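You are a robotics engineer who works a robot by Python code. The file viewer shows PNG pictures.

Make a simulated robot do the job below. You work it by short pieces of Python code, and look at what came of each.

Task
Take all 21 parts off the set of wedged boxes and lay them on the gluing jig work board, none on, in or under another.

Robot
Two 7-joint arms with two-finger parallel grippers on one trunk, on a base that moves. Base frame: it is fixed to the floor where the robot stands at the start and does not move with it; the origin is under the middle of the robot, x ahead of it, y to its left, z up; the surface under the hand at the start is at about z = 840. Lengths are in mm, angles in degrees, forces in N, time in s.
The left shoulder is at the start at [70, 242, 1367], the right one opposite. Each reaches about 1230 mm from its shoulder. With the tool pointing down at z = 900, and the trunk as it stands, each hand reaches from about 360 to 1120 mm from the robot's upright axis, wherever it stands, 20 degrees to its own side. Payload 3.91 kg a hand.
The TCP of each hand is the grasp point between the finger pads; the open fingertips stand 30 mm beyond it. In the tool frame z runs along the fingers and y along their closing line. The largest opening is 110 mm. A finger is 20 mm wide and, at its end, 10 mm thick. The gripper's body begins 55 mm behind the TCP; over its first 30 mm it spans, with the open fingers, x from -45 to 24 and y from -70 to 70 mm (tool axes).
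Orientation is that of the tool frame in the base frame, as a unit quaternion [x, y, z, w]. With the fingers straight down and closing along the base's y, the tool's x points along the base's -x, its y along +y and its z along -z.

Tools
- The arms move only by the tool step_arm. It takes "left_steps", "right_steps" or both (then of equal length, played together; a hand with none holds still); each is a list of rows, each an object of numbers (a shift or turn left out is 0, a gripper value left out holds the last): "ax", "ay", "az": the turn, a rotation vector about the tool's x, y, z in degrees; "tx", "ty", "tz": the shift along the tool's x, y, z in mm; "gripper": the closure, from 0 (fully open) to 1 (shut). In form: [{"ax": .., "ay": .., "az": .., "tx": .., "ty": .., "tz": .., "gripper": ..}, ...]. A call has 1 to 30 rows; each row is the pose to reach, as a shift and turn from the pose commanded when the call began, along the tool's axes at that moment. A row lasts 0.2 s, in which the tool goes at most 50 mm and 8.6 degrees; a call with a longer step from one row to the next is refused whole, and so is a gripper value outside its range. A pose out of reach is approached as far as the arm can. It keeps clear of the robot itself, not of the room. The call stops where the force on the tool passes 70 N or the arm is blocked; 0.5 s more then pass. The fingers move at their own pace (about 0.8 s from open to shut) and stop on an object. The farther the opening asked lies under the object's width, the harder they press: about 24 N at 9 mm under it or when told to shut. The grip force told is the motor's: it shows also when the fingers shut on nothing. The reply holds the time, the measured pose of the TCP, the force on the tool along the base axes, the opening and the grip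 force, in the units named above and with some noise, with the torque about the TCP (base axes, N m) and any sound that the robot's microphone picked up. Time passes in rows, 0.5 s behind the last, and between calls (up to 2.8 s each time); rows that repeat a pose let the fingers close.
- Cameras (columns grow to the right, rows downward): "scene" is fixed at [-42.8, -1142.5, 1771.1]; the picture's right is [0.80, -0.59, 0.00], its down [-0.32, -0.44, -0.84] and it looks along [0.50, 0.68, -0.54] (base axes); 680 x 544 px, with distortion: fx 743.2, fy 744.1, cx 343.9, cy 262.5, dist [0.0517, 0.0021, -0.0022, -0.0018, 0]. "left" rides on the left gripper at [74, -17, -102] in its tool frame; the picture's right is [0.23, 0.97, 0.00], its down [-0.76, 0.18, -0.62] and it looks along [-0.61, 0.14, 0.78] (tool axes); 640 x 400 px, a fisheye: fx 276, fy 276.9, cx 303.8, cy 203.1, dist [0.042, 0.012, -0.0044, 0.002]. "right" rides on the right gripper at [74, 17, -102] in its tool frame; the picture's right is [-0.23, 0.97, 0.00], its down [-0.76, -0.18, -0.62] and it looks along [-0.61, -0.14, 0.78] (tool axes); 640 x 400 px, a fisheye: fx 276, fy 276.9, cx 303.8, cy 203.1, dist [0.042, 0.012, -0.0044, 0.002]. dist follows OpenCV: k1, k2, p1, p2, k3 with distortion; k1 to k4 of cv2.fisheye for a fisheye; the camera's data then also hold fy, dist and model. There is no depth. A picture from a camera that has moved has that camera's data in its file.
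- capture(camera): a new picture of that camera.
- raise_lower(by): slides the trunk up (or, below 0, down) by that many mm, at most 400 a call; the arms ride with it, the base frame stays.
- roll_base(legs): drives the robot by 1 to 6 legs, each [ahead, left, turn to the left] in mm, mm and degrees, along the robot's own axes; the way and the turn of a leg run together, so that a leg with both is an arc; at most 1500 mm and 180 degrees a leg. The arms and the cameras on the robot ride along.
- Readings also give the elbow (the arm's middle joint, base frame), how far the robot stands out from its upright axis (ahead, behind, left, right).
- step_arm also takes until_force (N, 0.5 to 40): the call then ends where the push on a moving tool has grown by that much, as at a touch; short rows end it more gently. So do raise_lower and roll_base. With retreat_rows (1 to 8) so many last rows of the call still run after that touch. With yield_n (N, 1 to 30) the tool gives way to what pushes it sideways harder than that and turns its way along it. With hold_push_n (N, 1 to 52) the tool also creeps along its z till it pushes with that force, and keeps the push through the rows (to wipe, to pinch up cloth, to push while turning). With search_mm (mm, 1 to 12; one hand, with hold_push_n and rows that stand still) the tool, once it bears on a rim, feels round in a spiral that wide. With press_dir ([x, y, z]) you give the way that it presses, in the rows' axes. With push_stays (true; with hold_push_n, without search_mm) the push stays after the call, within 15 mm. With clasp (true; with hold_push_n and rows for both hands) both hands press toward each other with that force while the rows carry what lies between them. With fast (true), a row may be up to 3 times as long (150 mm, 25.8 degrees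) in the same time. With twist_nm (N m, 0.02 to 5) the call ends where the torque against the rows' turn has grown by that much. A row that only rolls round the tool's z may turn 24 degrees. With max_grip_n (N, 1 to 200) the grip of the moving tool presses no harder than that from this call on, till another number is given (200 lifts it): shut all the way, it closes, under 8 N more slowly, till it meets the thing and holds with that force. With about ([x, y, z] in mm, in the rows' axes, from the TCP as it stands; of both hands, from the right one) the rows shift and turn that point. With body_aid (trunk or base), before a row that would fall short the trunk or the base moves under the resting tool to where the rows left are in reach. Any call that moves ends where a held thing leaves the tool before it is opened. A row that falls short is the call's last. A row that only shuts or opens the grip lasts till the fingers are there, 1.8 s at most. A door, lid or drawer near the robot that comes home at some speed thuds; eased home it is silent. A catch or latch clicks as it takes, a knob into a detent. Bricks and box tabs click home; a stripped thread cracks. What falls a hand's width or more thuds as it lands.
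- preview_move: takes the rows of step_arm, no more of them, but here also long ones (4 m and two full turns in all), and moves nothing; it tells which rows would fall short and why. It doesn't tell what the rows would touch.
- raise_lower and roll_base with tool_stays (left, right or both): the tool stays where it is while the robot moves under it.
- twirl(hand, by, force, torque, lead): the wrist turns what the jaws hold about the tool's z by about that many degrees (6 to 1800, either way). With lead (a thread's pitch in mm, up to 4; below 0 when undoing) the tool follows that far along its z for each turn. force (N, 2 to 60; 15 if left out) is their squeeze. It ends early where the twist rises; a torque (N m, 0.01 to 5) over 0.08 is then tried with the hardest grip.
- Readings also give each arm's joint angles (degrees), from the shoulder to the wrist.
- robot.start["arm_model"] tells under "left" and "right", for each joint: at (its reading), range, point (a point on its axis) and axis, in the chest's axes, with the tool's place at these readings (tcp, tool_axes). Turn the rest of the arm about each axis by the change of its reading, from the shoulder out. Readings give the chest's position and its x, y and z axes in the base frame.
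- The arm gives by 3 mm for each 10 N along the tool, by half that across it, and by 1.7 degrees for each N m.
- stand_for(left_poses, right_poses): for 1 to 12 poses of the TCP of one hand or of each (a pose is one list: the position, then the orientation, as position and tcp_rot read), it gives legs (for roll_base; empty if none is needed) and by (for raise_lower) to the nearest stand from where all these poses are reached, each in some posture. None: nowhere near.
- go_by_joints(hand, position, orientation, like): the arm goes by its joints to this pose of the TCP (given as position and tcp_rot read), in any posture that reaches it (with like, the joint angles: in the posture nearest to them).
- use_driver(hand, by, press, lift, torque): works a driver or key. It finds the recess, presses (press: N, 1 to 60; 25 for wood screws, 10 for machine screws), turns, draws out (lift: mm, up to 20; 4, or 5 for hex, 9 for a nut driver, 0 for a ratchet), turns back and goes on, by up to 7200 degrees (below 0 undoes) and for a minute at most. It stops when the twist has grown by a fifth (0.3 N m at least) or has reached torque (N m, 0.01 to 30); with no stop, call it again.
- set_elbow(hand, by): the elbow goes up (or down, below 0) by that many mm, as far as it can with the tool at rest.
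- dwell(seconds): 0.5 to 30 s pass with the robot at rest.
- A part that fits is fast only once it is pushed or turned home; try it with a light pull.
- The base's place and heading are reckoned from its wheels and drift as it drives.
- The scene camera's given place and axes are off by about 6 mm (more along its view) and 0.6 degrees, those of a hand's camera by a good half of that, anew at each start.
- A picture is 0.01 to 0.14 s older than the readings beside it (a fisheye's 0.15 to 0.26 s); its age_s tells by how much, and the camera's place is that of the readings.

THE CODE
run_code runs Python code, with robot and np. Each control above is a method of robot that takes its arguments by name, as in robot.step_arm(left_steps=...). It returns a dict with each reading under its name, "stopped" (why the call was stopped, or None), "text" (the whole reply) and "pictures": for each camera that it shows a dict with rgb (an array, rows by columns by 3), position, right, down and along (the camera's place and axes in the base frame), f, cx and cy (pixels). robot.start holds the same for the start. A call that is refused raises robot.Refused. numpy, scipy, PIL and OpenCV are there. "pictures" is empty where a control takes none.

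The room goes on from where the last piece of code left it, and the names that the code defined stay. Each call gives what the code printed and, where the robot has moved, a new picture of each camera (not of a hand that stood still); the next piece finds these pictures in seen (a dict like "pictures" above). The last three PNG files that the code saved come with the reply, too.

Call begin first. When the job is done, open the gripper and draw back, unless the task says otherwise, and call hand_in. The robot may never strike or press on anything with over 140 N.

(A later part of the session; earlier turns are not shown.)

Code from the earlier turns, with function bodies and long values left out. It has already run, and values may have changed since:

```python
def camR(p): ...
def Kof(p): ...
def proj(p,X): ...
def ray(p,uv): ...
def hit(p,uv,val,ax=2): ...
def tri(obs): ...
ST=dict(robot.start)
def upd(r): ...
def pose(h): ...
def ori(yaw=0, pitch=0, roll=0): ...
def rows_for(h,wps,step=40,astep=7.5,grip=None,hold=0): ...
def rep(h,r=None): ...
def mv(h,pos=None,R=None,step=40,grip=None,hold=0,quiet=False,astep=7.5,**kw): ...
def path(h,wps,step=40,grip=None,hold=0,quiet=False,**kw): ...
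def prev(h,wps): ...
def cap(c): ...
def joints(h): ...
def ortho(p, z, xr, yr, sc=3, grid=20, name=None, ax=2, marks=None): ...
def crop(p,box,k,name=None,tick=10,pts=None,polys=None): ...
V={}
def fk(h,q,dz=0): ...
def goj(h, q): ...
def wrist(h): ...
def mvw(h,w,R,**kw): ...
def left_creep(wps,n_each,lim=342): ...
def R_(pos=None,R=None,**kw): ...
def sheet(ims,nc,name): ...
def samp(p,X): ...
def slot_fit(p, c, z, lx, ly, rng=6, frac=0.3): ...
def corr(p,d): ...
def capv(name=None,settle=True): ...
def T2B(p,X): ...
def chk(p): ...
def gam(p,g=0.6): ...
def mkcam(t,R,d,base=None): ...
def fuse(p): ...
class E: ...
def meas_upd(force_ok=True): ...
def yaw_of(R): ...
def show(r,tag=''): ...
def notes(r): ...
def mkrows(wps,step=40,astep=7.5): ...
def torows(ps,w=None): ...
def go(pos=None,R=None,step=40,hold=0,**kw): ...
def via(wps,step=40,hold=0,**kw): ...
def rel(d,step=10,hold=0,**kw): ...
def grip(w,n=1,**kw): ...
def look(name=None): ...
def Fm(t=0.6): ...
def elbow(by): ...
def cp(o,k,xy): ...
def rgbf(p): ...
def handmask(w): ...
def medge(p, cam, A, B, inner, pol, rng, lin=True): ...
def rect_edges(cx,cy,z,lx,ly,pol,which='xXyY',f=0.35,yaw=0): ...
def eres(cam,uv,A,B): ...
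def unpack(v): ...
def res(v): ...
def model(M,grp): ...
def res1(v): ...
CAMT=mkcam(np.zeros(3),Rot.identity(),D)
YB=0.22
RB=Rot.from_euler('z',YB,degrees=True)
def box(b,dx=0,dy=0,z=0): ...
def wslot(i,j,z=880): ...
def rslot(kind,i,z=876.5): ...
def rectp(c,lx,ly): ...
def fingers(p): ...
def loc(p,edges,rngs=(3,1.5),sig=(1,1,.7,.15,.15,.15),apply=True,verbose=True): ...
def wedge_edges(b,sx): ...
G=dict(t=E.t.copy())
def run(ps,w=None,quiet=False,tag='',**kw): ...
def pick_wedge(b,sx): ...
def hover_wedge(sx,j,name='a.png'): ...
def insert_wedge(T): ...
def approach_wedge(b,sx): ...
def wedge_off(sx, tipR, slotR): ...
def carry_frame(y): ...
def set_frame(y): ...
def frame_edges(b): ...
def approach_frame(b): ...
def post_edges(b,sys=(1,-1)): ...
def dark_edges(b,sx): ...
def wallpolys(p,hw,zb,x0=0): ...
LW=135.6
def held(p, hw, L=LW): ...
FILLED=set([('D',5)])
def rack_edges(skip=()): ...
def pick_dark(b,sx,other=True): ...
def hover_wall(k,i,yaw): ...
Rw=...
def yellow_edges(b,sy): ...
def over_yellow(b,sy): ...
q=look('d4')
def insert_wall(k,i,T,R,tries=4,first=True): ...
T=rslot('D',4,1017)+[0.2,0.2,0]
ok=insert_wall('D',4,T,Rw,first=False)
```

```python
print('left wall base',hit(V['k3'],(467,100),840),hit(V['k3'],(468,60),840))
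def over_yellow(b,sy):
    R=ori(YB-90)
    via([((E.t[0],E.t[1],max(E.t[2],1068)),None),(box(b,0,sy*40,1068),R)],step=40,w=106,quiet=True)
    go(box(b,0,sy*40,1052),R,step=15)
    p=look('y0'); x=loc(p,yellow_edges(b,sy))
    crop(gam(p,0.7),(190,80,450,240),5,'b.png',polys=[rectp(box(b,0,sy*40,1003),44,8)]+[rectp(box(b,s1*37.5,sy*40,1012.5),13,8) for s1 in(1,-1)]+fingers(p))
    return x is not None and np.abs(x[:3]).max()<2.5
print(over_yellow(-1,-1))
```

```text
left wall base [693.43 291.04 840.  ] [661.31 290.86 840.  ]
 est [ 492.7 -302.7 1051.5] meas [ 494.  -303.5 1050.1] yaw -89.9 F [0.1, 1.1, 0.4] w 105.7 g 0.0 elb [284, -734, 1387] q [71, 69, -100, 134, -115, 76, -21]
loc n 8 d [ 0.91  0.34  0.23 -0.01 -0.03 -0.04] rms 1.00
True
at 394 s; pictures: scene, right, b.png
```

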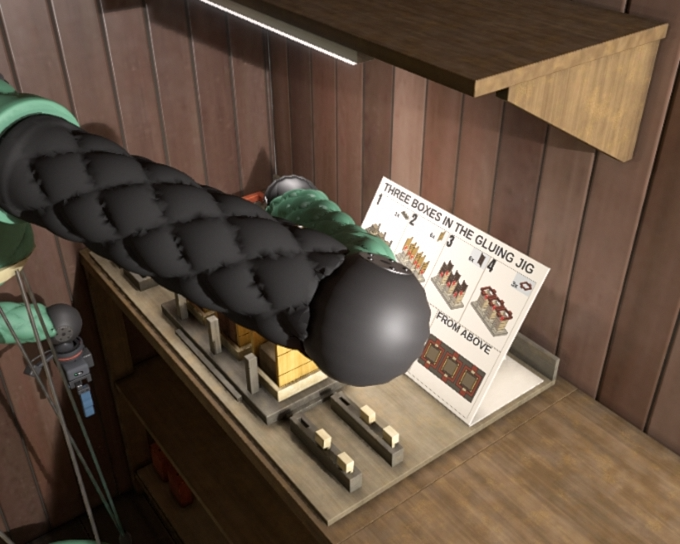

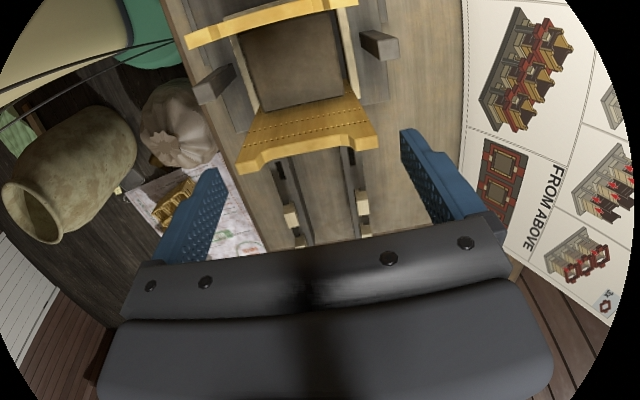

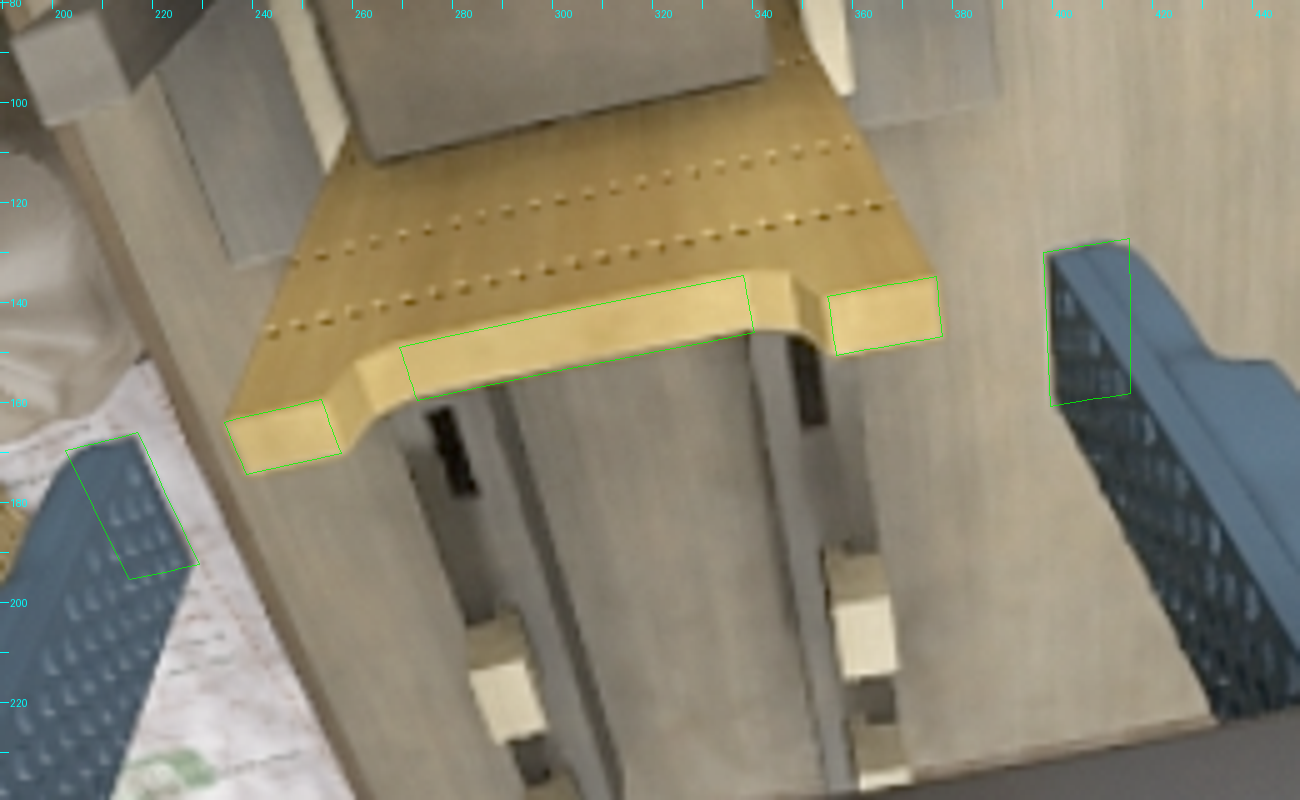

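```python
def trim_elbow():
    tgt=np.interp(E.t[1],[-300,-130,10],[1315,1255,1235])
    if ST['right_elbow'][2]>tgt+25: elbow(tgt-ST['right_elbow'][2])
def pick_yellow(b,sy):
    R=ori(YB-90)
    go(box(b,0,sy*40,1047),R,quiet=True)
    r=go(box(b,0,sy*40,1007),R,step=5,until_force=4)
    if r['stopped']: return False
    G['F']=Fm(); grip(70,n=2); f=Fm()-G['F']; print('after close',f)
    if not 84<ST['right_grip_width']<90 or np.linalg.norm(f)>4: return False
    r=go([E.t[0],E.t[1],1165],step=5,until_force=8); print(Fm()-G['F'])
    return not r['stopped']
trim_elbow()
p=look('y0'); x=loc(p,yellow_edges(-1,-1))
if pick_yellow(-1,-1):
    p=look('y1')
    def ypolys(p,xt=0,xb=0): return [T2B(p,[(4+xt,-44,-5.5),(4+xt,44,-5.5),(4+xb,44,LW),(4+xb,-44,LW)])]
    crop(gam(p,0.7),(210,60,420,220),6,'a.png',polys=ypolys(p))
```

```text
elbow est [ 493.5 -302.7 1051.6] meas [ 492.7 -302.6 1051.8] yaw -90.0 F [0.2, 0.1, 0.0] w 105.7 g 0.0 elb [245, -732, 1312] q [46, 68, -72, 134, -118, 84, -25]
loc n 8 d [ 0.46  0.67  0.13 -0.   -0.   -0.  ] rms 0.97
 est [ 492.  -302.6 1007.1] meas [ 490.6 -303.4 1007.5] yaw -89.8 F [1.1, -0.5, -0.1] w 105.7 g 0.1 elb [244, -729, 1295] q [43, 67, -73, 131, -121, 81, -26]
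grip 70 -> 87.5 g 24.0 F [0.6, 0.2, 0.9] T [-0.03, -0.01, -0.02]
after close [-0.53  0.13  0.34]
 est [ 491.8 -302.9 1165.1] meas [ 491.2 -303.1 1165.2] yaw -89.7 F [-0.5, -0.2, -0.2] w 87.5 g 24.2 elb [248, -740, 1346] q [52, 70, -64, 139, -106, 92, -25]
[-0.1  -0.14 -0.02]
at 410 s; pictures: scene, right, a.png
```

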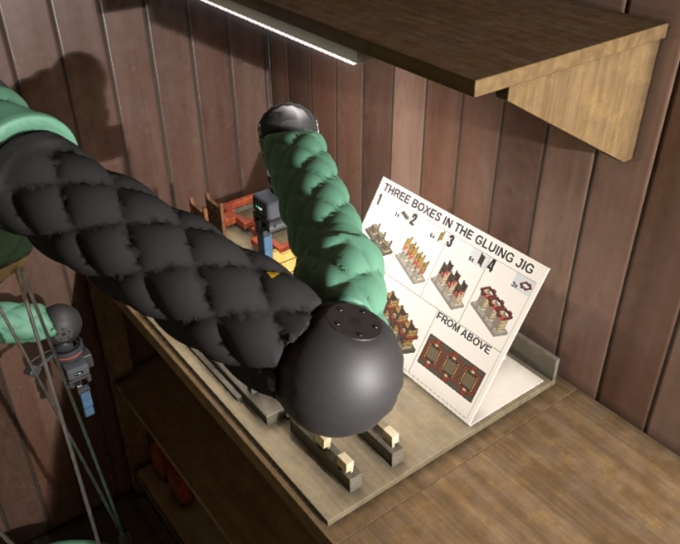

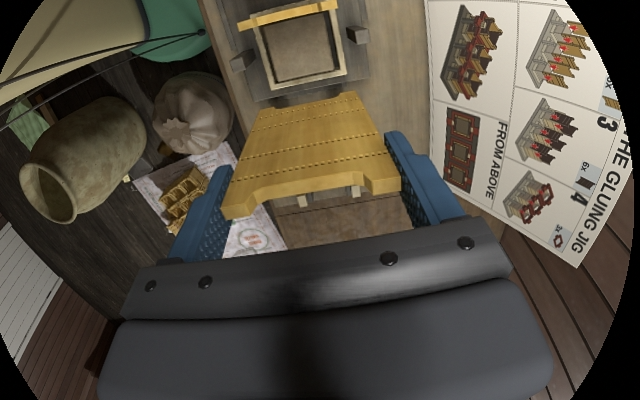

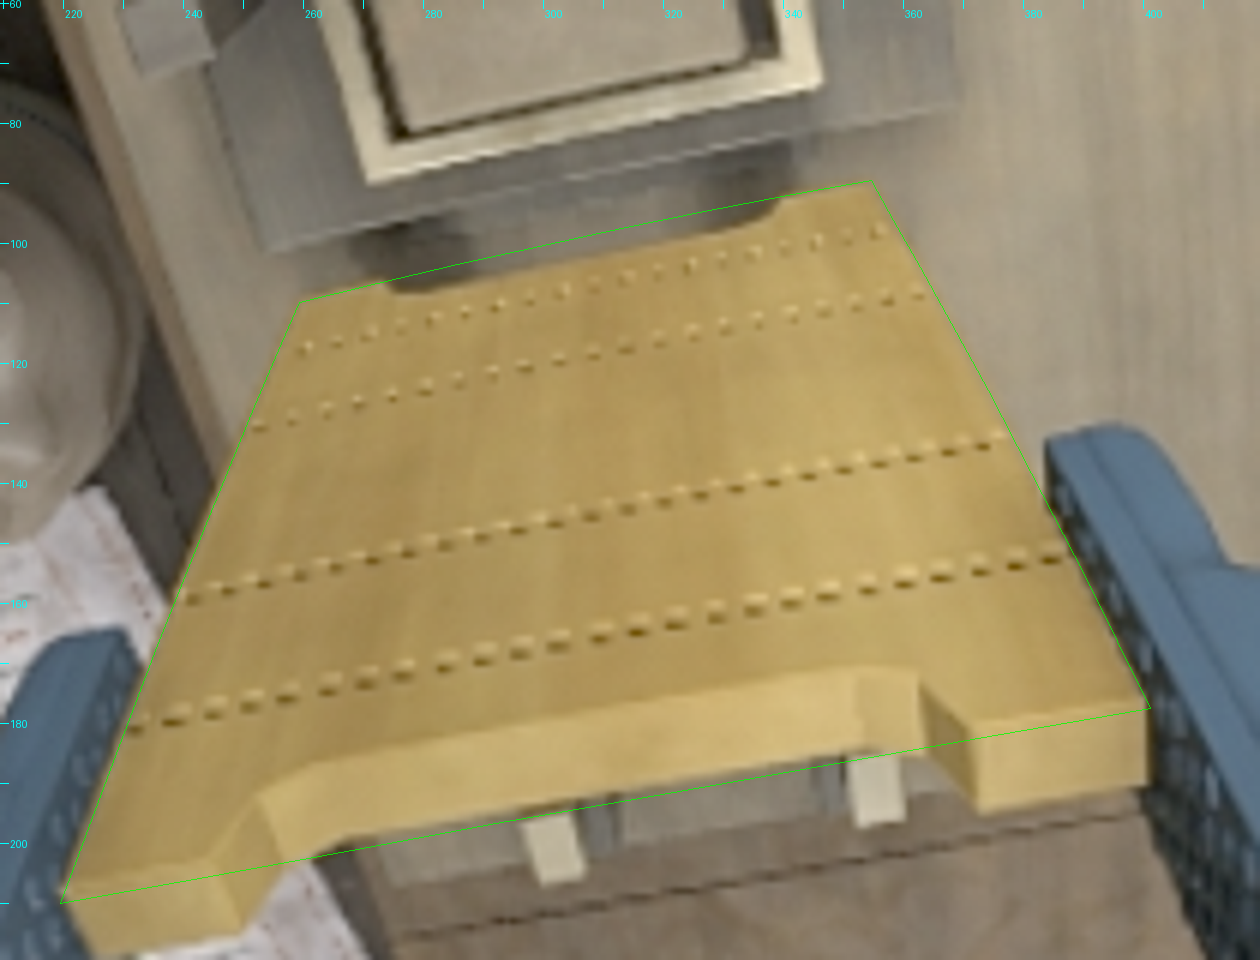

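```python
def held_y(p):
    q=dict(p); q['mask']=np.zeros((400,640),bool); xs=[];ys=[]
    for sg in(-1,1):
        uv=medge(q,CAMT,(4,sg*33,LW),(4,sg*42,LW),(4,sg*38,LW-20),1,3); xs.append(hit(CAMT,uv,LW)[0]-4 if uv is not None else np.nan)
    xb=np.nanmean(xs) if np.isfinite(xs).any() else 0
    for sg in(-1,1):
        uv=medge(q,CAMT,(4+xb,sg*44,LW-35),(4+xb,sg*44,LW-4),(4,sg*40,LW-20),0,2); ys.append(hit(CAMT,uv,4+xb,0)[1]-sg*44 if uv is not None else np.nan)
    print('held x',np.array(xs),'y',np.array(ys)); return xb,(np.mean(ys) if np.isfinite(ys).all() else 0)
def hover_yellow(i):
    R=ori(YB); k='Y'
    via([((max(E.t[0],500),E.t[1]+40,1165),None),((rslot(k,i)[0],250,1165),R),(rslot(k,i,1150),R,20)],step=35,tag='over')
    go(rslot(k,i,1050),R,step=20,quiet=True)
    p=look('d2'); loc(p,rack_edges([(k,i)])); xb,yo=held_y(p)
    T=rslot(k,i,1017)-R.apply([xb,yo,0])
    go(T,R,step=10,quiet=True)
    q=look('d3'); loc(q,rack_edges([(k,i)])); print('off',E.t-T,ST['stands out'])
    sheet([crop(gam(p,0.65),(240,75,375,135),9,polys=ypolys(p,0,xb)),crop(gam(q,0.65),(240,75,375,135),9,polys=[rectp(rslot(k,i),9.7,89.75)])],1,'a.png')
    return T,R
held_y(V['y1'])
T,Rw=hover_yellow(5)
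```

```text
held x [ 0.37 -0.16] y [ 0.03 -0.31]
over est [ 614.5  338.6 1150.2] meas [ 614.3  339.3 1150.3] yaw 0.2 F [0.5, 0.4, -1.0] w 87.5 g 24.1 elb [586, -166, 1314] q [73, -4, -86, 89, -107, 95, -89]
loc n 20 d [-0.11  0.07  1.31 -0.09  0.1  -0.13] rms 0.75
held x [2.73 2.55] y [ 1.02 -0.9 ]
loc n 17 d [ 0.12  0.38  0.67 -0.02  0.04 -0.16] rms 0.65
off [0.25 0.33 0.57] [682.0, 292.0, 396.0, 312.0]
at 420 s; pictures: scene, right, a.png
```

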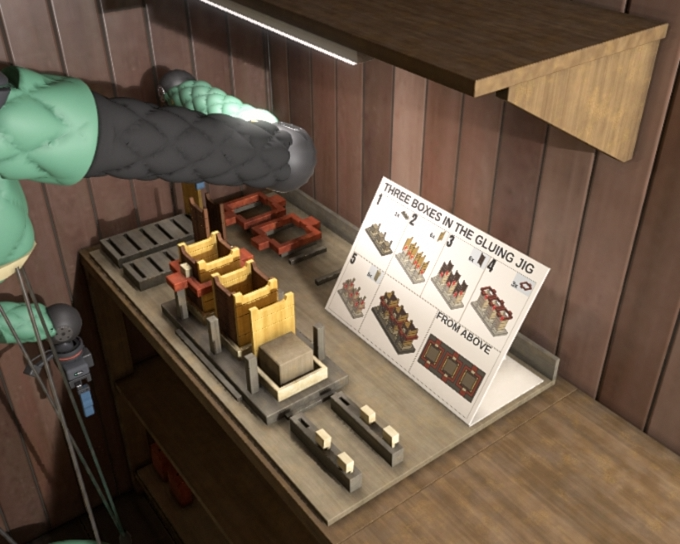

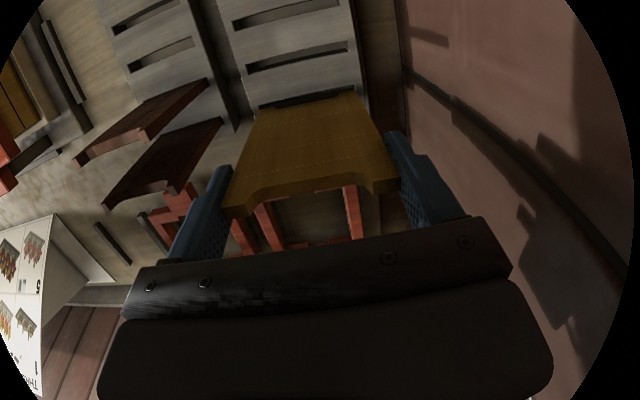

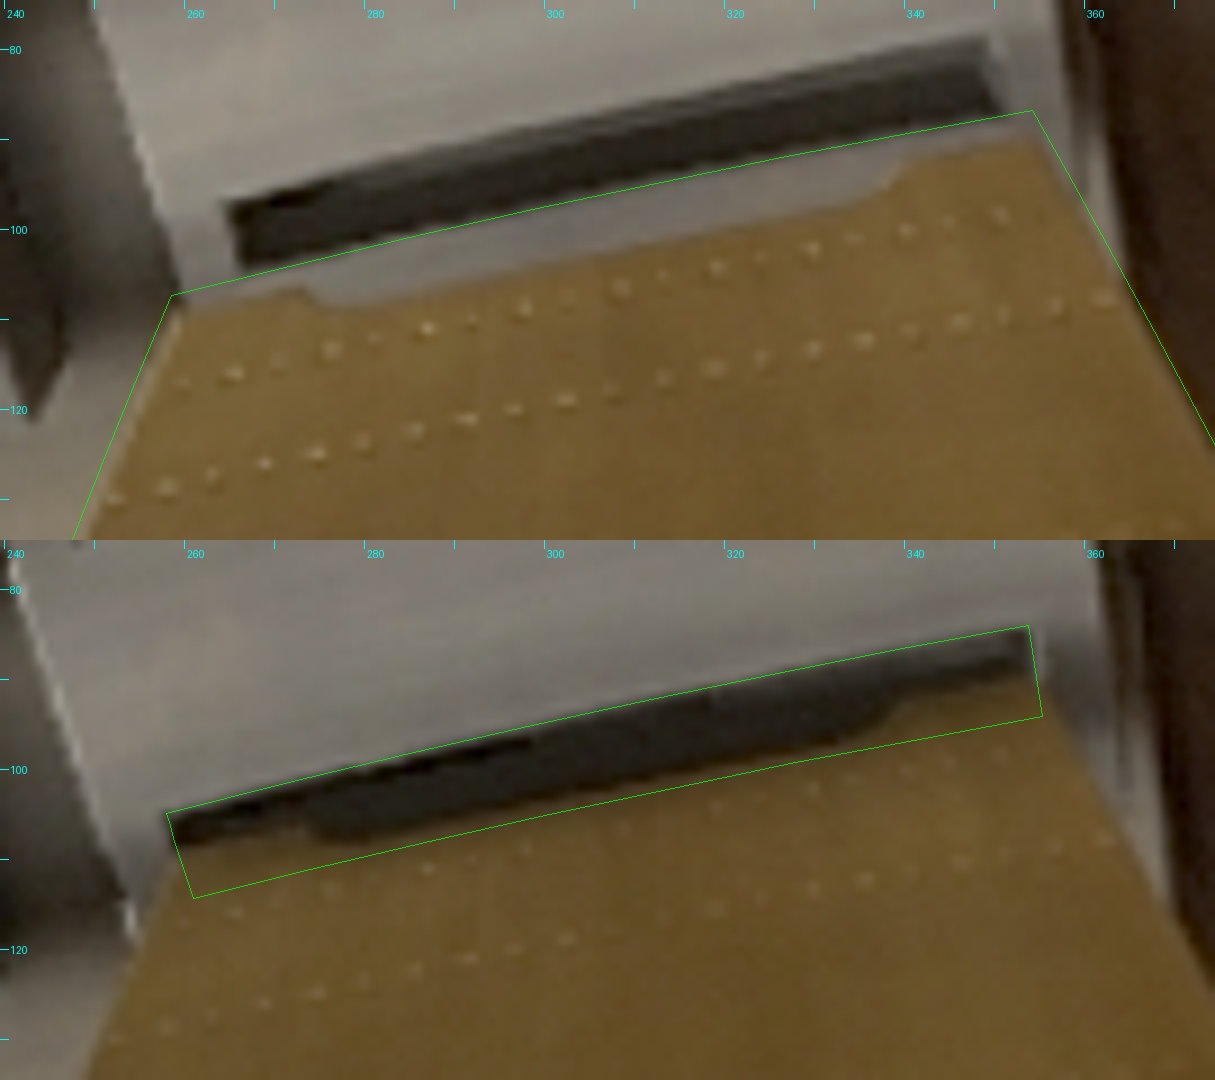

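```python
def chroma(p,kind):
    I=p['rgb'].astype(np.float32); c=(I[...,0]+I[...,1])/2-I[...,2] if kind=='Y' else I[...,0]-(I[...,1]+I[...,2])/2
    c=c/(I.mean(2)+10)*150
    q=dict(p); q['mask']=np.zeros((400,640),bool); q['fl']=np.repeat(c[...,None],3,2); return q
def held_y(p):
    q=chroma(p,'Y'); xs=[];ys=[]
    for sg in(-1,1):
        uv=medge(q,CAMT,(4,sg*33,LW),(4,sg*42,LW),(4,sg*38,LW-20),1,4); xs.append(hit(CAMT,uv,LW)[0]-4 if uv is not None else np.nan)
    xb=np.nanmean(xs) if np.isfinite(xs).any() else 0
    for sg in(-1,1):
        uv=medge(q,CAMT,(4+xb,sg*44,LW-25),(4+xb,sg*44,LW-3),(4,sg*40,LW-15),1,2); ys.append(hit(CAMT,uv,4+xb,0)[1]-sg*44 if uv is not None else np.nan)
    print('held x',np.array(xs),'y',np.array(ys)); return xb,float(np.clip(np.mean(ys),-.6,.6) if np.isfinite(ys).all() else 0)
for n in('y1','d2','d3'): held_y(V[n])
def insert_wall(k,i,T,R,tries=5,first=True):
    offs=[(0,0),(0,0),(0,0.6),(0,-0.6),(0.5,0),(-0.5,0)] if k=='D' else [(0,0),(0,0),(0.6,0),(-0.6,0),(0,0.5),(0,-0.5)]
    ok=False
    for n in range(tries):
        Tn=T+np.r_[offs[n],0]
        if n or not first:
            q=look('d4'); loc(q,rack_edges([(k,i)])); print('  rest off',E.t-T)
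            rel((0,0,4),quiet=True)
        go([Tn[0],Tn[1],E.t[2]],R,quiet=True); F1=Fm()
        r=go([Tn[0],Tn[1],1000],step=3,until_force=3,quiet=True)
        if not r['stopped']: ok=True; break
    if not ok: return False
    for n in range(3):
        r=go([E.t[0],E.t[1],981],step=3,until_force=3.5); f=Fm()-F1; print('F',f)
        if E.t[2]<987.5: break
        rel(np.r_[np.clip(f[:2]*0.5,-.8,.8),0],quiet=True)
    if E.t[2]>988 or not r['stopped']: return False
    grip(22 if k=='D' else 100); rel((0,0,45),step=10,quiet=True); go((E.t[0],E.t[1],1070),step=30,quiet=True); FILLED.add((k,i)); return True
T=rslot('Y',5,1017)+[0.1,0.1,0]
go(T,Rw,quiet=True); q=look('d3'); loc(q,rack_edges([('Y',5)])); print(E.t-T)
ok=insert_wall('Y',5,T,Rw); print(ok)
```

```text
held x [1.27 0.64] y [ 0.18 -0.26]
held x [ 0.31 -0.03] y [ 0.68 -0.17]
held x [1.68 1.34] y [ 1.17 -0.64]
loc n 20 d [-0.11 -0.53  0.31 -0.05  0.04  0.12] rms 0.70
[-0.02 -0.78  0.11]
 est [ 614.7  337.8 1011.3] meas [ 614.9  336.9 1011.3] yaw 0.3 F [-0.1, 0.3, -0.3] w 87.5 g 24.3 elb [562, -165, 1246] q [66, -4, -92, 83, -114, 87, -92]
  >> ["stopped in row 3 (right hand): the force on the tool changed by as much as was asked; the commanded pose now lies on the row's line, as far along as the tool got"]
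loc n 20 d [-0.49 -0.75  0.98 -0.12  0.1   0.03] rms 0.77
  rest off [-0.36 -1.07 -4.49]
 est [ 614.8  337.7 1011.4] meas [ 614.4  336.9 1011.4] yaw 0.2 F [-0.6, 0.2, 0.1] w 87.5 g 24.0 elb [561, -164, 1245] q [66, -4, -92, 83, -114, 87, -92]
  >> ["stopped in row 4 (right hand): the force on the tool changed by as much as was asked; the commanded pose now lies on the row's line, as far along as the tool got"]
loc n 20 d [ 0.54  0.72  0.73  0.03  0.01 -0.13] rms 0.71
  rest off [ 0.67  1.04 -4.84]
 est [615.2 337.5 986.1] meas [614.6 336.4 986.1] yaw 0.2 F [-0.5, 1.0, 0.4] w 87.5 g 24.3 elb [554, -161, 1237] q [65, -5, -93, 82, -114, 85, -92]
  >> ["stopped in row 7 (right hand): the force on the tool changed by as much as was asked; the commanded pose now lies on the row's line, as far along as the tool got"]
F [-0.19  1.19  0.64]
grip 100 -> 99.8 g 0.1 F [-0.5, 0.2, 0.4] T [0.0, 0.02, -0.03]
True
at 436 s; pictures: scene, right
```

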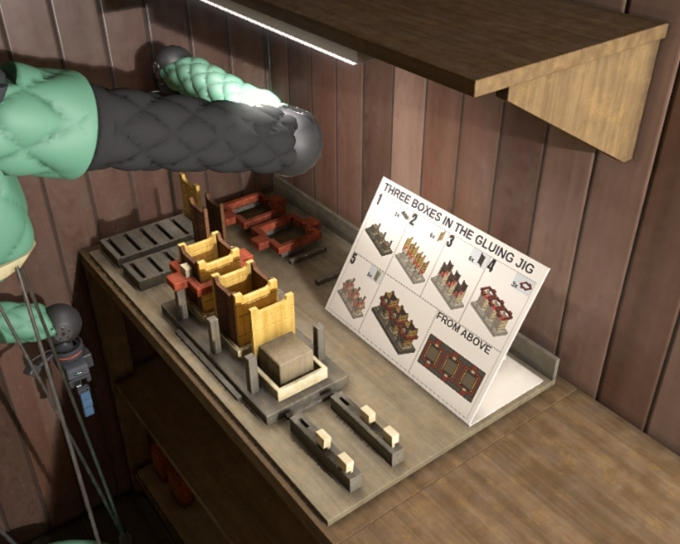

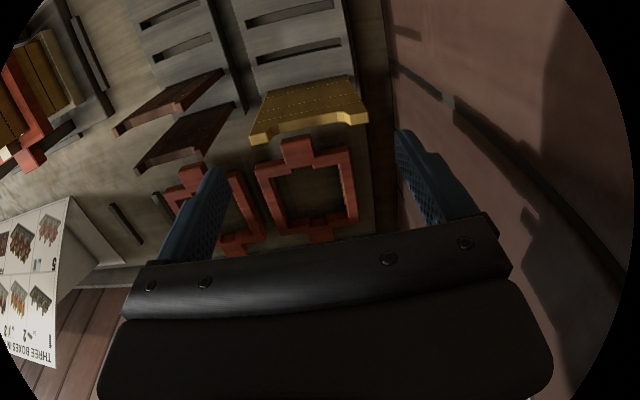

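```python
def over_yellow(b,sy):
    R=ori(YB-90)
    via([((E.t[0],E.t[1],max(E.t[2],1068)),None),(box(b,0,sy*40,1068),R)],step=40,w=106,quiet=True)
    trim_elbow()
    go(box(b,0,sy*40,1052),R,step=15,quiet=True)
    p=look('y0'); x=loc(p,yellow_edges(b,sy))
    crop(gam(p,0.7),(190,80,450,240),4,'b.png',polys=[rectp(box(b,0,sy*40,1003),44,8)]+[rectp(box(b,s1*37.5,sy*40,1012.5),13,8) for s1 in(1,-1)]+fingers(p))
    return x is not None and np.abs(x[:3]).max()<2.5
def hover_yellow(i):
    R=ori(YB); k='Y'
    via([((max(E.t[0],500),E.t[1]+40,1165),None),((rslot(k,i)[0],250,1165),R),(rslot(k,i,1150),R,20)],step=35,tag='over')
    go(rslot(k,i,1085),R,step=20,quiet=True)
    p=look('d2'); loc(p,rack_edges([(k,i)])); xb,yo=held_y(p)
    T=rslot(k,i,1017)-R.apply([xb-0.3,yo*0.5-0.2,0])
    go(T,R,step=12,quiet=True)
    q=look('d3'); loc(q,rack_edges([(k,i)])); print('off',E.t-T,ST['stands out'])
    sheet([crop(gam(p,0.65),(240,75,375,135),8,polys=ypolys(p,0,xb)),crop(gam(q,0.65),(240,75,375,135),8,polys=[rectp(rslot(k,i),9.7,89.75)])],1,'a.png')
    return T,R
if over_yellow(-1,1) and pick_yellow(-1,1): T,Rw=hover_yellow(4)
```

```text
loc n 8 d [ 0.25  0.23 -0.22 -0.01  0.04  0.09] rms 1.00
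 est [ 492.2 -222.6 1007.2] meas [ 493.5 -223.7 1008.2] yaw -89.8 F [-0.3, -0.1, 0.5] w 105.5 g 0.0 elb [312, -684, 1263] q [50, 59, -80, 132, -123, 85, -17]
grip 70 -> 87.3 g 23.5 F [-1.2, 0.1, 0.3] T [0.0, 0.14, 0.01]
after close [-1.24  0.4  -0.05]
 est [ 492.2 -222.8 1165.1] meas [ 492.  -222.7 1165.4] yaw -89.9 F [0.0, 0.0, -0.9] w 87.2 g 23.6 elb [335, -694, 1324] q [60, 60, -72, 140, -107, 95, -14]
[-0.55  0.08 -0.62]
over est [ 574.6  337.7 1148.4] meas [ 574.6  337.9 1147.3] yaw 0.1 F [0.7, -0.3, -0.1] w 87.2 g 23.8 elb [583, -164, 1310] q [73, -4, -87, 93, -107, 95, -84]
loc n 25 d [ 0.13  0.38  0.49 -0.01  0.02 -0.11] rms 0.60
held x [2.3  0.57] y [-1.87  1.35]
loc n 23 d [ 0.71 -0.07  0.78 -0.1   0.03  0.03] rms 0.55
off [ 1.4  -0.38  0.89] [667.0, 292.0, 397.0, 312.0]
at 464 s; pictures: scene, right, b.png, a.png
```

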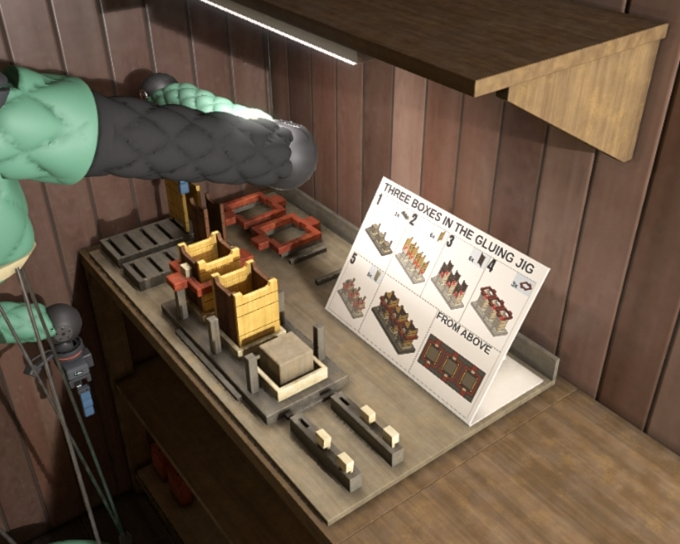

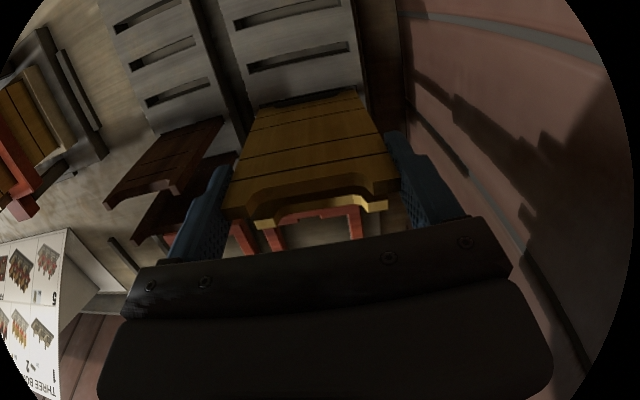

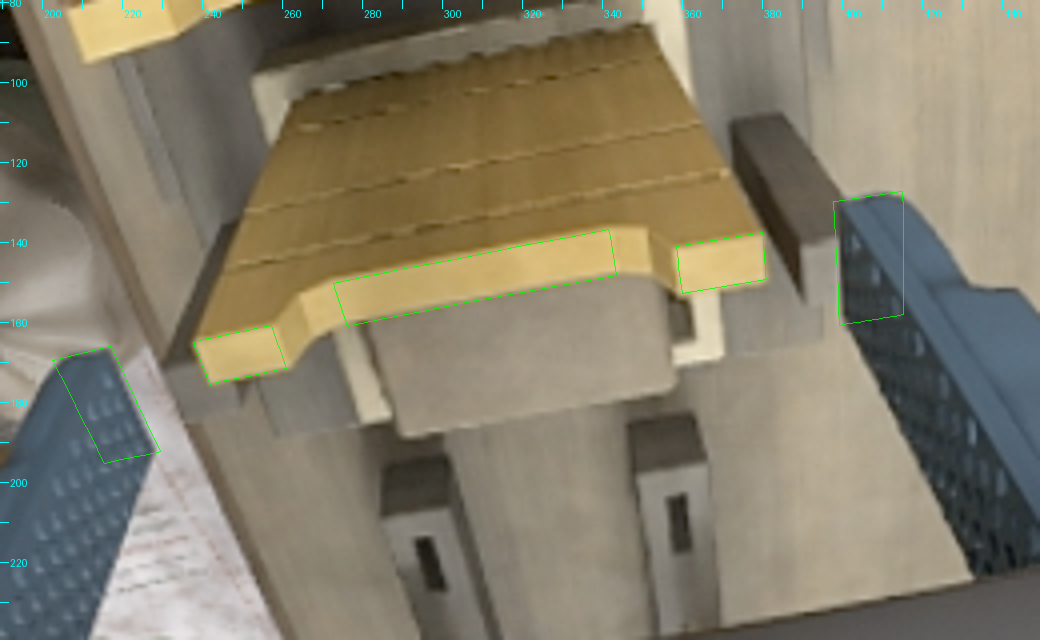

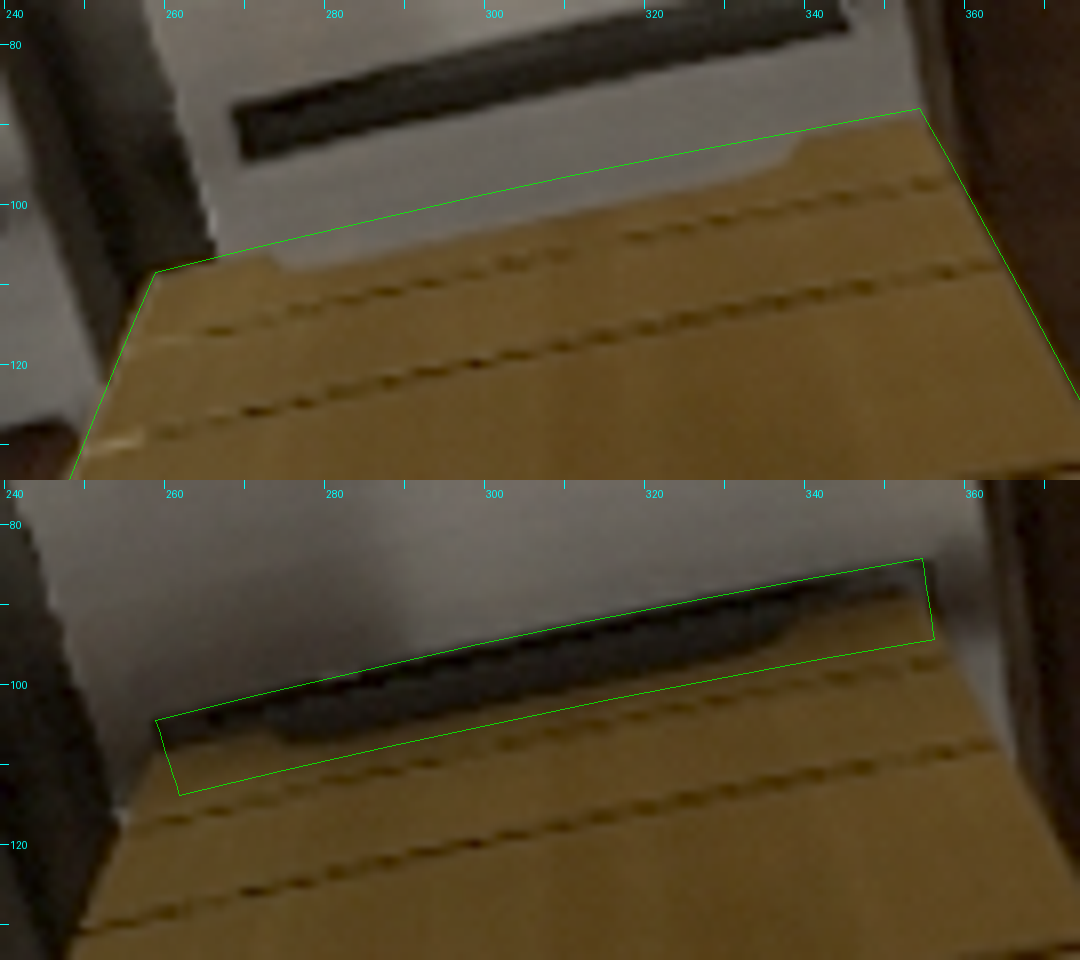

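```python
Rw=ori(YB+0.4); T=rslot('Y',4,1017)+[0.8,0.3,0]
ok=insert_wall('Y',4,T,Rw); print(ok)
```

```text
est [575.4 337.7 986.2] meas [575.7 337.9 986.2] yaw 0.6 F [-1.6, 0.1, 0.1] w 87.2 g 23.4 elb [554, -163, 1232] q [65, -4, -95, 86, -115, 85, -88]
  >> ["stopped in row 7 (right hand): the force on the tool changed by as much as was asked; the commanded pose now lies on the row's line, as far along as the tool got"]
F [-1.3  -0.04 -0.01]
grip 100 -> 99.3 g 0.0 F [-0.2, 0.2, -0.5] T [-0.01, 0.0, -0.01]
True
at 472 s; pictures: scene, right
```

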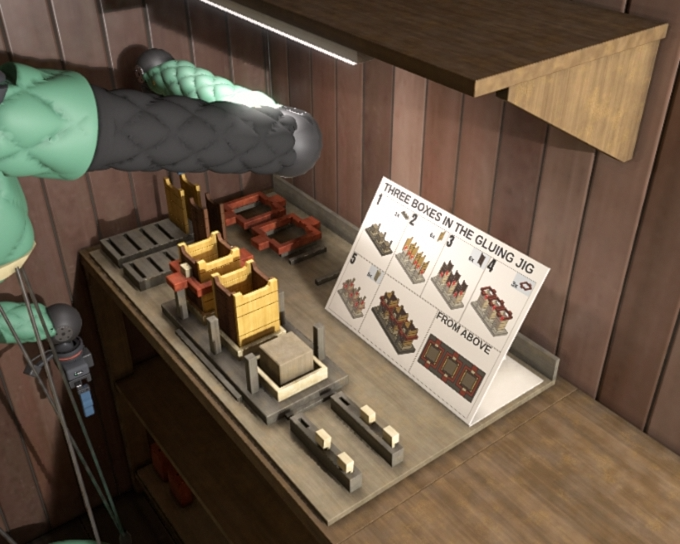

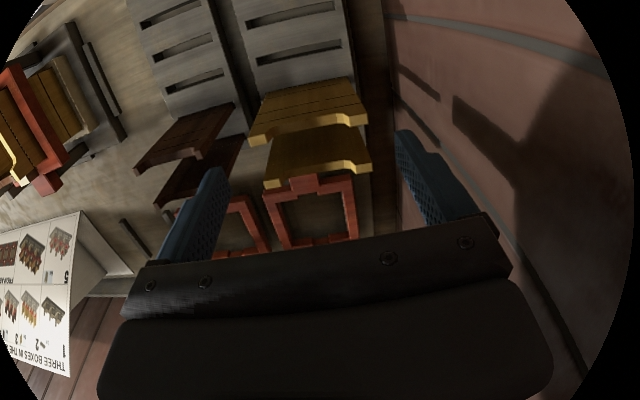

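```python
def approach_wedge(b,sx):
    via([((E.t[0],E.t[1],max(E.t[2],1068)),None),(box(b,sx*58,0,1068),ori(YB))],step=40,quiet=True,w=38)
    trim_elbow()
    Ed=post_edges(1)+post_edges(0)+wedge_edges(b,sx)+wedge_edges(b,1)
    p=look(); loc(p,Ed)
    go(box(b,sx*58,0,1030),ori(YB),step=15,quiet=True)
    p=look('g1'); x=loc(p,Ed)
    crop(gam(p,0.7),(240,90,380,220),5,'b.png',polys=[rectp(box(b,sx*51,0,986.5),14,24),rectp(box(b,sx*40,0,1002),8,50)]+fingers(p))
    go(box(b,sx*58,0,1028),ori(YB),quiet=True)
    return x is not None and np.abs(x[:3]).max()<1.6
def wslot_edges(L): return sum([rect_edges(*wslot(i,j)[:2],880,6.55,25.6,-1,yaw=np.radians(YB)) for i,j in L],[])
def hover_wedge(sx,j,name='a.png'):
    T=wslot(sx,j,953)+RB.apply([sx*9.4,0.3,0])
    via([((E.t[0],T[1],E.t[2]),None),(T+[0,0,27],ori(YB))],step=35,quiet=True)
    p=look(); loc(p,wslot_edges([(sx,j),(1,1)]))
    go(T,ori(YB),step=10,quiet=True)
    p=look('h3')
    a=crop(gam(p,0.7),(270,95,350,185),9,polys=[rectp(wslot(sx,j),6.5,25.6)])
    sc=cap('scene'); u=proj(sc,wslot(sx,j)).astype(int); b=crop(sc,(u[0]-25,u[1]-35,u[0]+25,u[1]+23),14)
    sheet([a,b],2,name); print('off',E.t-T); return T
if approach_wedge(1,-1) and pick_wedge(1,-1): T=hover_wedge(-1,1)
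```

```text
elbow est [ 432.7    5.7 1068.1] meas [ 432.4    4.4 1068.3] yaw 0.3 F [-0.1, 0.1, 0.2] w 37.7 g 0.2 elb [489, -490, 1226] q [61, 31, -90, 134, -119, 96, -80]
loc n 9 d [-0.33 -0.06 -0.66  0.06  0.02 -0.05] rms 0.47
loc n 9 d [-0.21  0.39 -0.74  0.08  0.02 -0.  ] rms 0.43
 est [ 433.2    7.1 1000.9] meas [ 434.5    5.3 1000.4] yaw 0.2 F [-0.1, 0.1, -0.1] w 37.7 g 0.1 elb [473, -491, 1202] q [57, 31, -94, 129, -125, 92, -81]
grip 0 -> 23.0 g 23.9 F [0.1, -0.9, 0.0] T [-0.02, -0.04, -0.03]
after close [ 0.01 -0.12  0.31]
 est [ 433.3    7.2 1046.1] meas [ 432.4    7.3 1047.5] yaw 0.1 F [0.1, -0.7, -0.4] w 23.0 g 23.8 elb [487, -488, 1218] q [60, 31, -92, 132, -121, 95, -80]
loc n 5 d [ 0.33 -0.62  0.27 -0.03 -0.02 -0.04] rms 0.60
off [ 0.09 -0.21 -0.23]
at 492 s; pictures: scene, right, b.png, a.png
```

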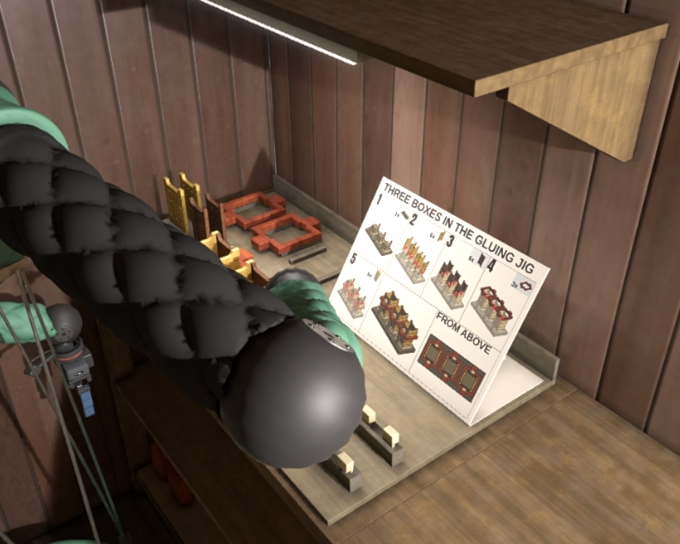

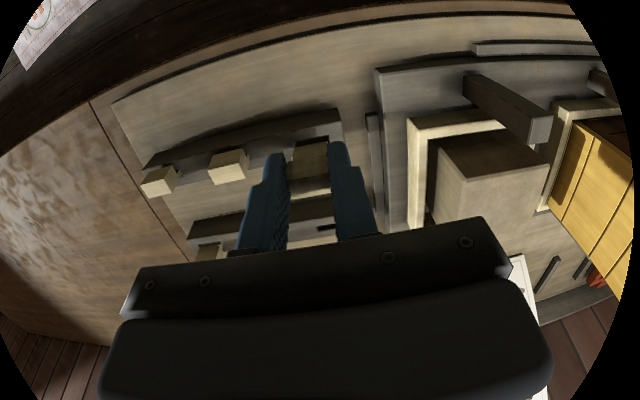

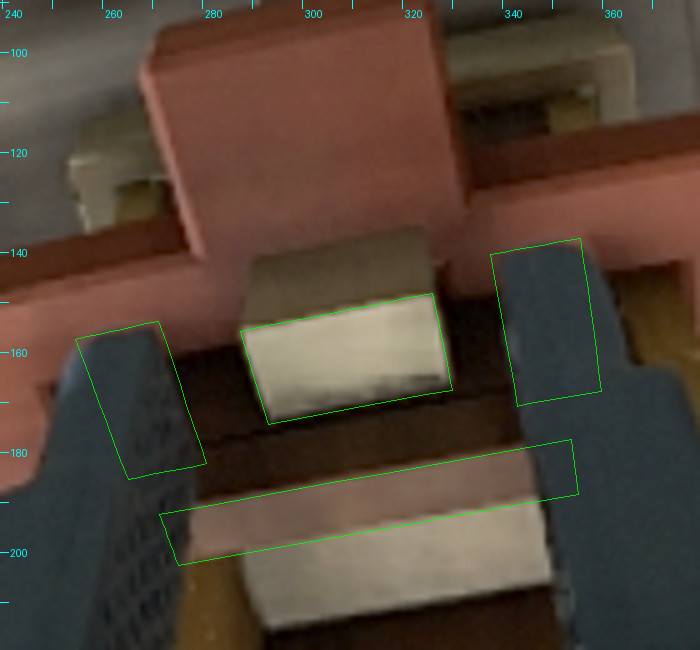

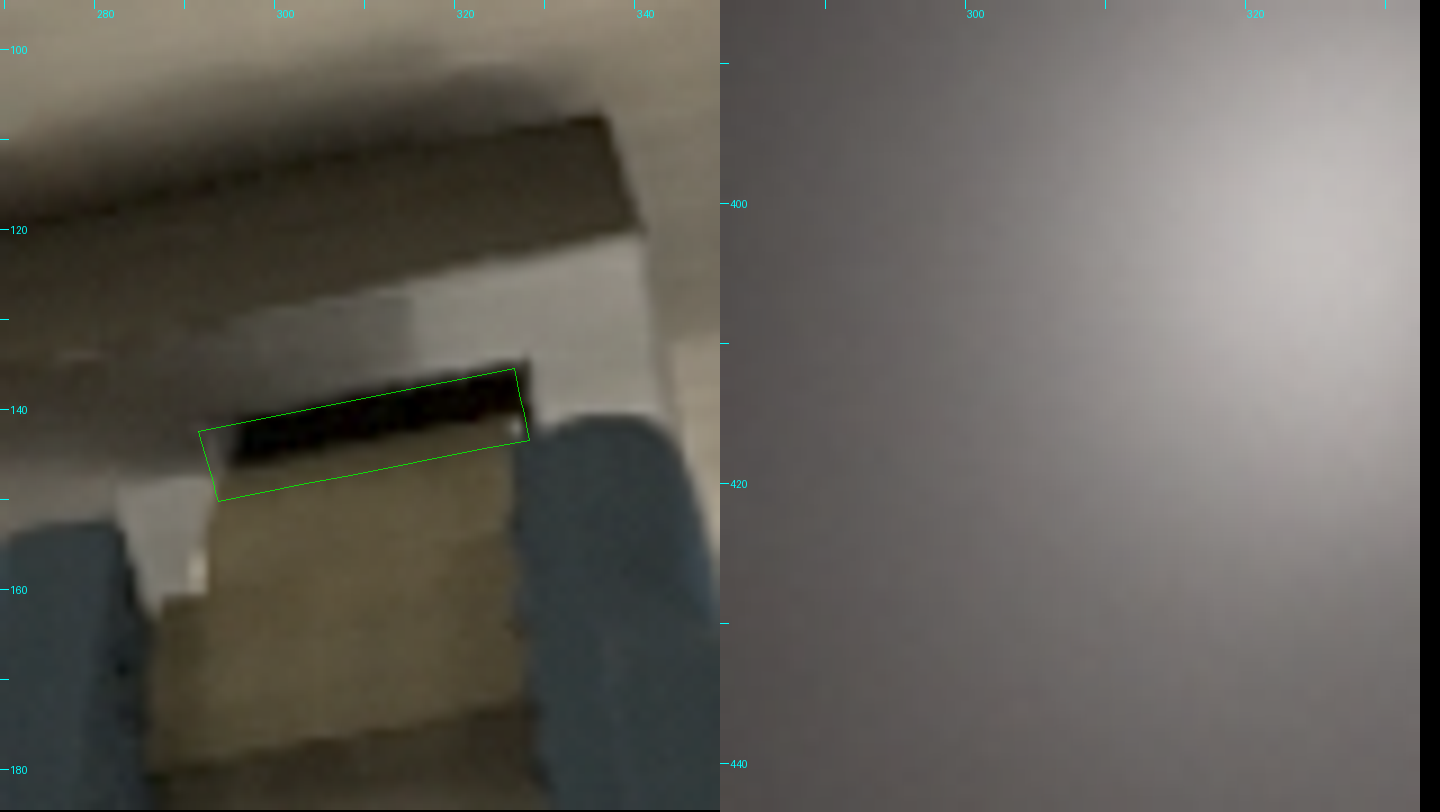

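```python
def wedge_corr(sx,tipR,slotR):
    a=hit(CAMT,cp((270,95),9,tipR),67.5); b=hit(CAMT,cp((270,95),9,slotR),E.t[2]-880)
    want=2.0 if sx<0 else 1.6
    d=np.array([b[0]-want-a[0],b[1]-0.9-a[1],0]); print('tip',a,'slot',b,'d',d); return E.t+E.R.apply(d)
T=wedge_corr(-1,(519,412),(530,359))
ok=insert_wedge(T); print(ok)
if ok and approach_wedge(1,1) and pick_wedge(1,1): T=hover_wedge(1,1)
```

```text
tip [-7.17 12.34 67.5 ] slot [-5.39 13.9  72.77] d [-0.21  0.66  0.  ]
 est [ 433.3 -387.4  938.1] meas [ 433.3 -387.   938.7] yaw 0.2 F [0.2, 0.6, -0.5] w 23.0 g 24.1 elb [198, -757, 1364] q [52, 77, -96, 130, -126, 65, -119]
 est [ 433.3 -387.4  920.4] meas [ 434.4 -389.1  920.4] yaw 0.2 F [1.0, 2.3, -0.9] w 23.0 g 23.5 elb [200, -759, 1353] q [51, 76, -96, 128, -127, 64, -118]
  >> ["stopped in row 6 (right hand): the force on the tool changed by as much as was asked; the commanded pose now lies on the row's line, as far along as the tool got"]
F [ 0.69  0.79 -0.18]
 est [ 433.8 -387.5  916.8] meas [ 433.3 -388.4  916.8] yaw 0.2 F [2.5, 0.0, 1.4] w 23.0 g 24.1 elb [200, -755, 1354] q [51, 76, -96, 128, -128, 64, -118]
  >> ["stopped in row 2 (right hand): the force on the tool changed by as much as was asked; the commanded pose now lies on the row's line, as far along as the tool got"]
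F [ 2.22 -0.57  0.91]
grip 38 -> 38.0 g 0.1 F [-0.1, 0.4, -0.7] T [0.0, 0.01, 0.0]
True
loc n 23 d [ 0.25  0.71  0.31  0.05  0.01 -0.19] rms 0.49
loc n 20 d [-0.24  0.58  0.1   0.01  0.01 -0.04] rms 0.68
 est [ 549.3    7.6 1000.9] meas [550.6   6.7 999.9] yaw 0.2 F [-0.2, -0.1, 0.0] w 38.0 g 0.1 elb [490, -488, 1230] q [61, 31, -90, 118, -120, 88, -93]
grip 0 -> 23.3 g 24.1 F [0.0, 0.5, -0.6] T [-0.01, 0.01, 0.0]
after close [0.31 0.1  0.26]
 est [ 549.3    7.8 1045.4] meas [ 548.7    9.4 1043.3] yaw 0.3 F [0.4, -0.9, -1.1] w 23.3 g 23.3 elb [501, -491, 1245] q [63, 31, -88, 120, -116, 91, -92]
loc n 8 d [ 0.76  0.26  0.35  0.01 -0.03 -0.  ] rms 0.97
off [0.01 0.05 0.63]
at 521 s; pictures: scene, right, b.png, a.png
```

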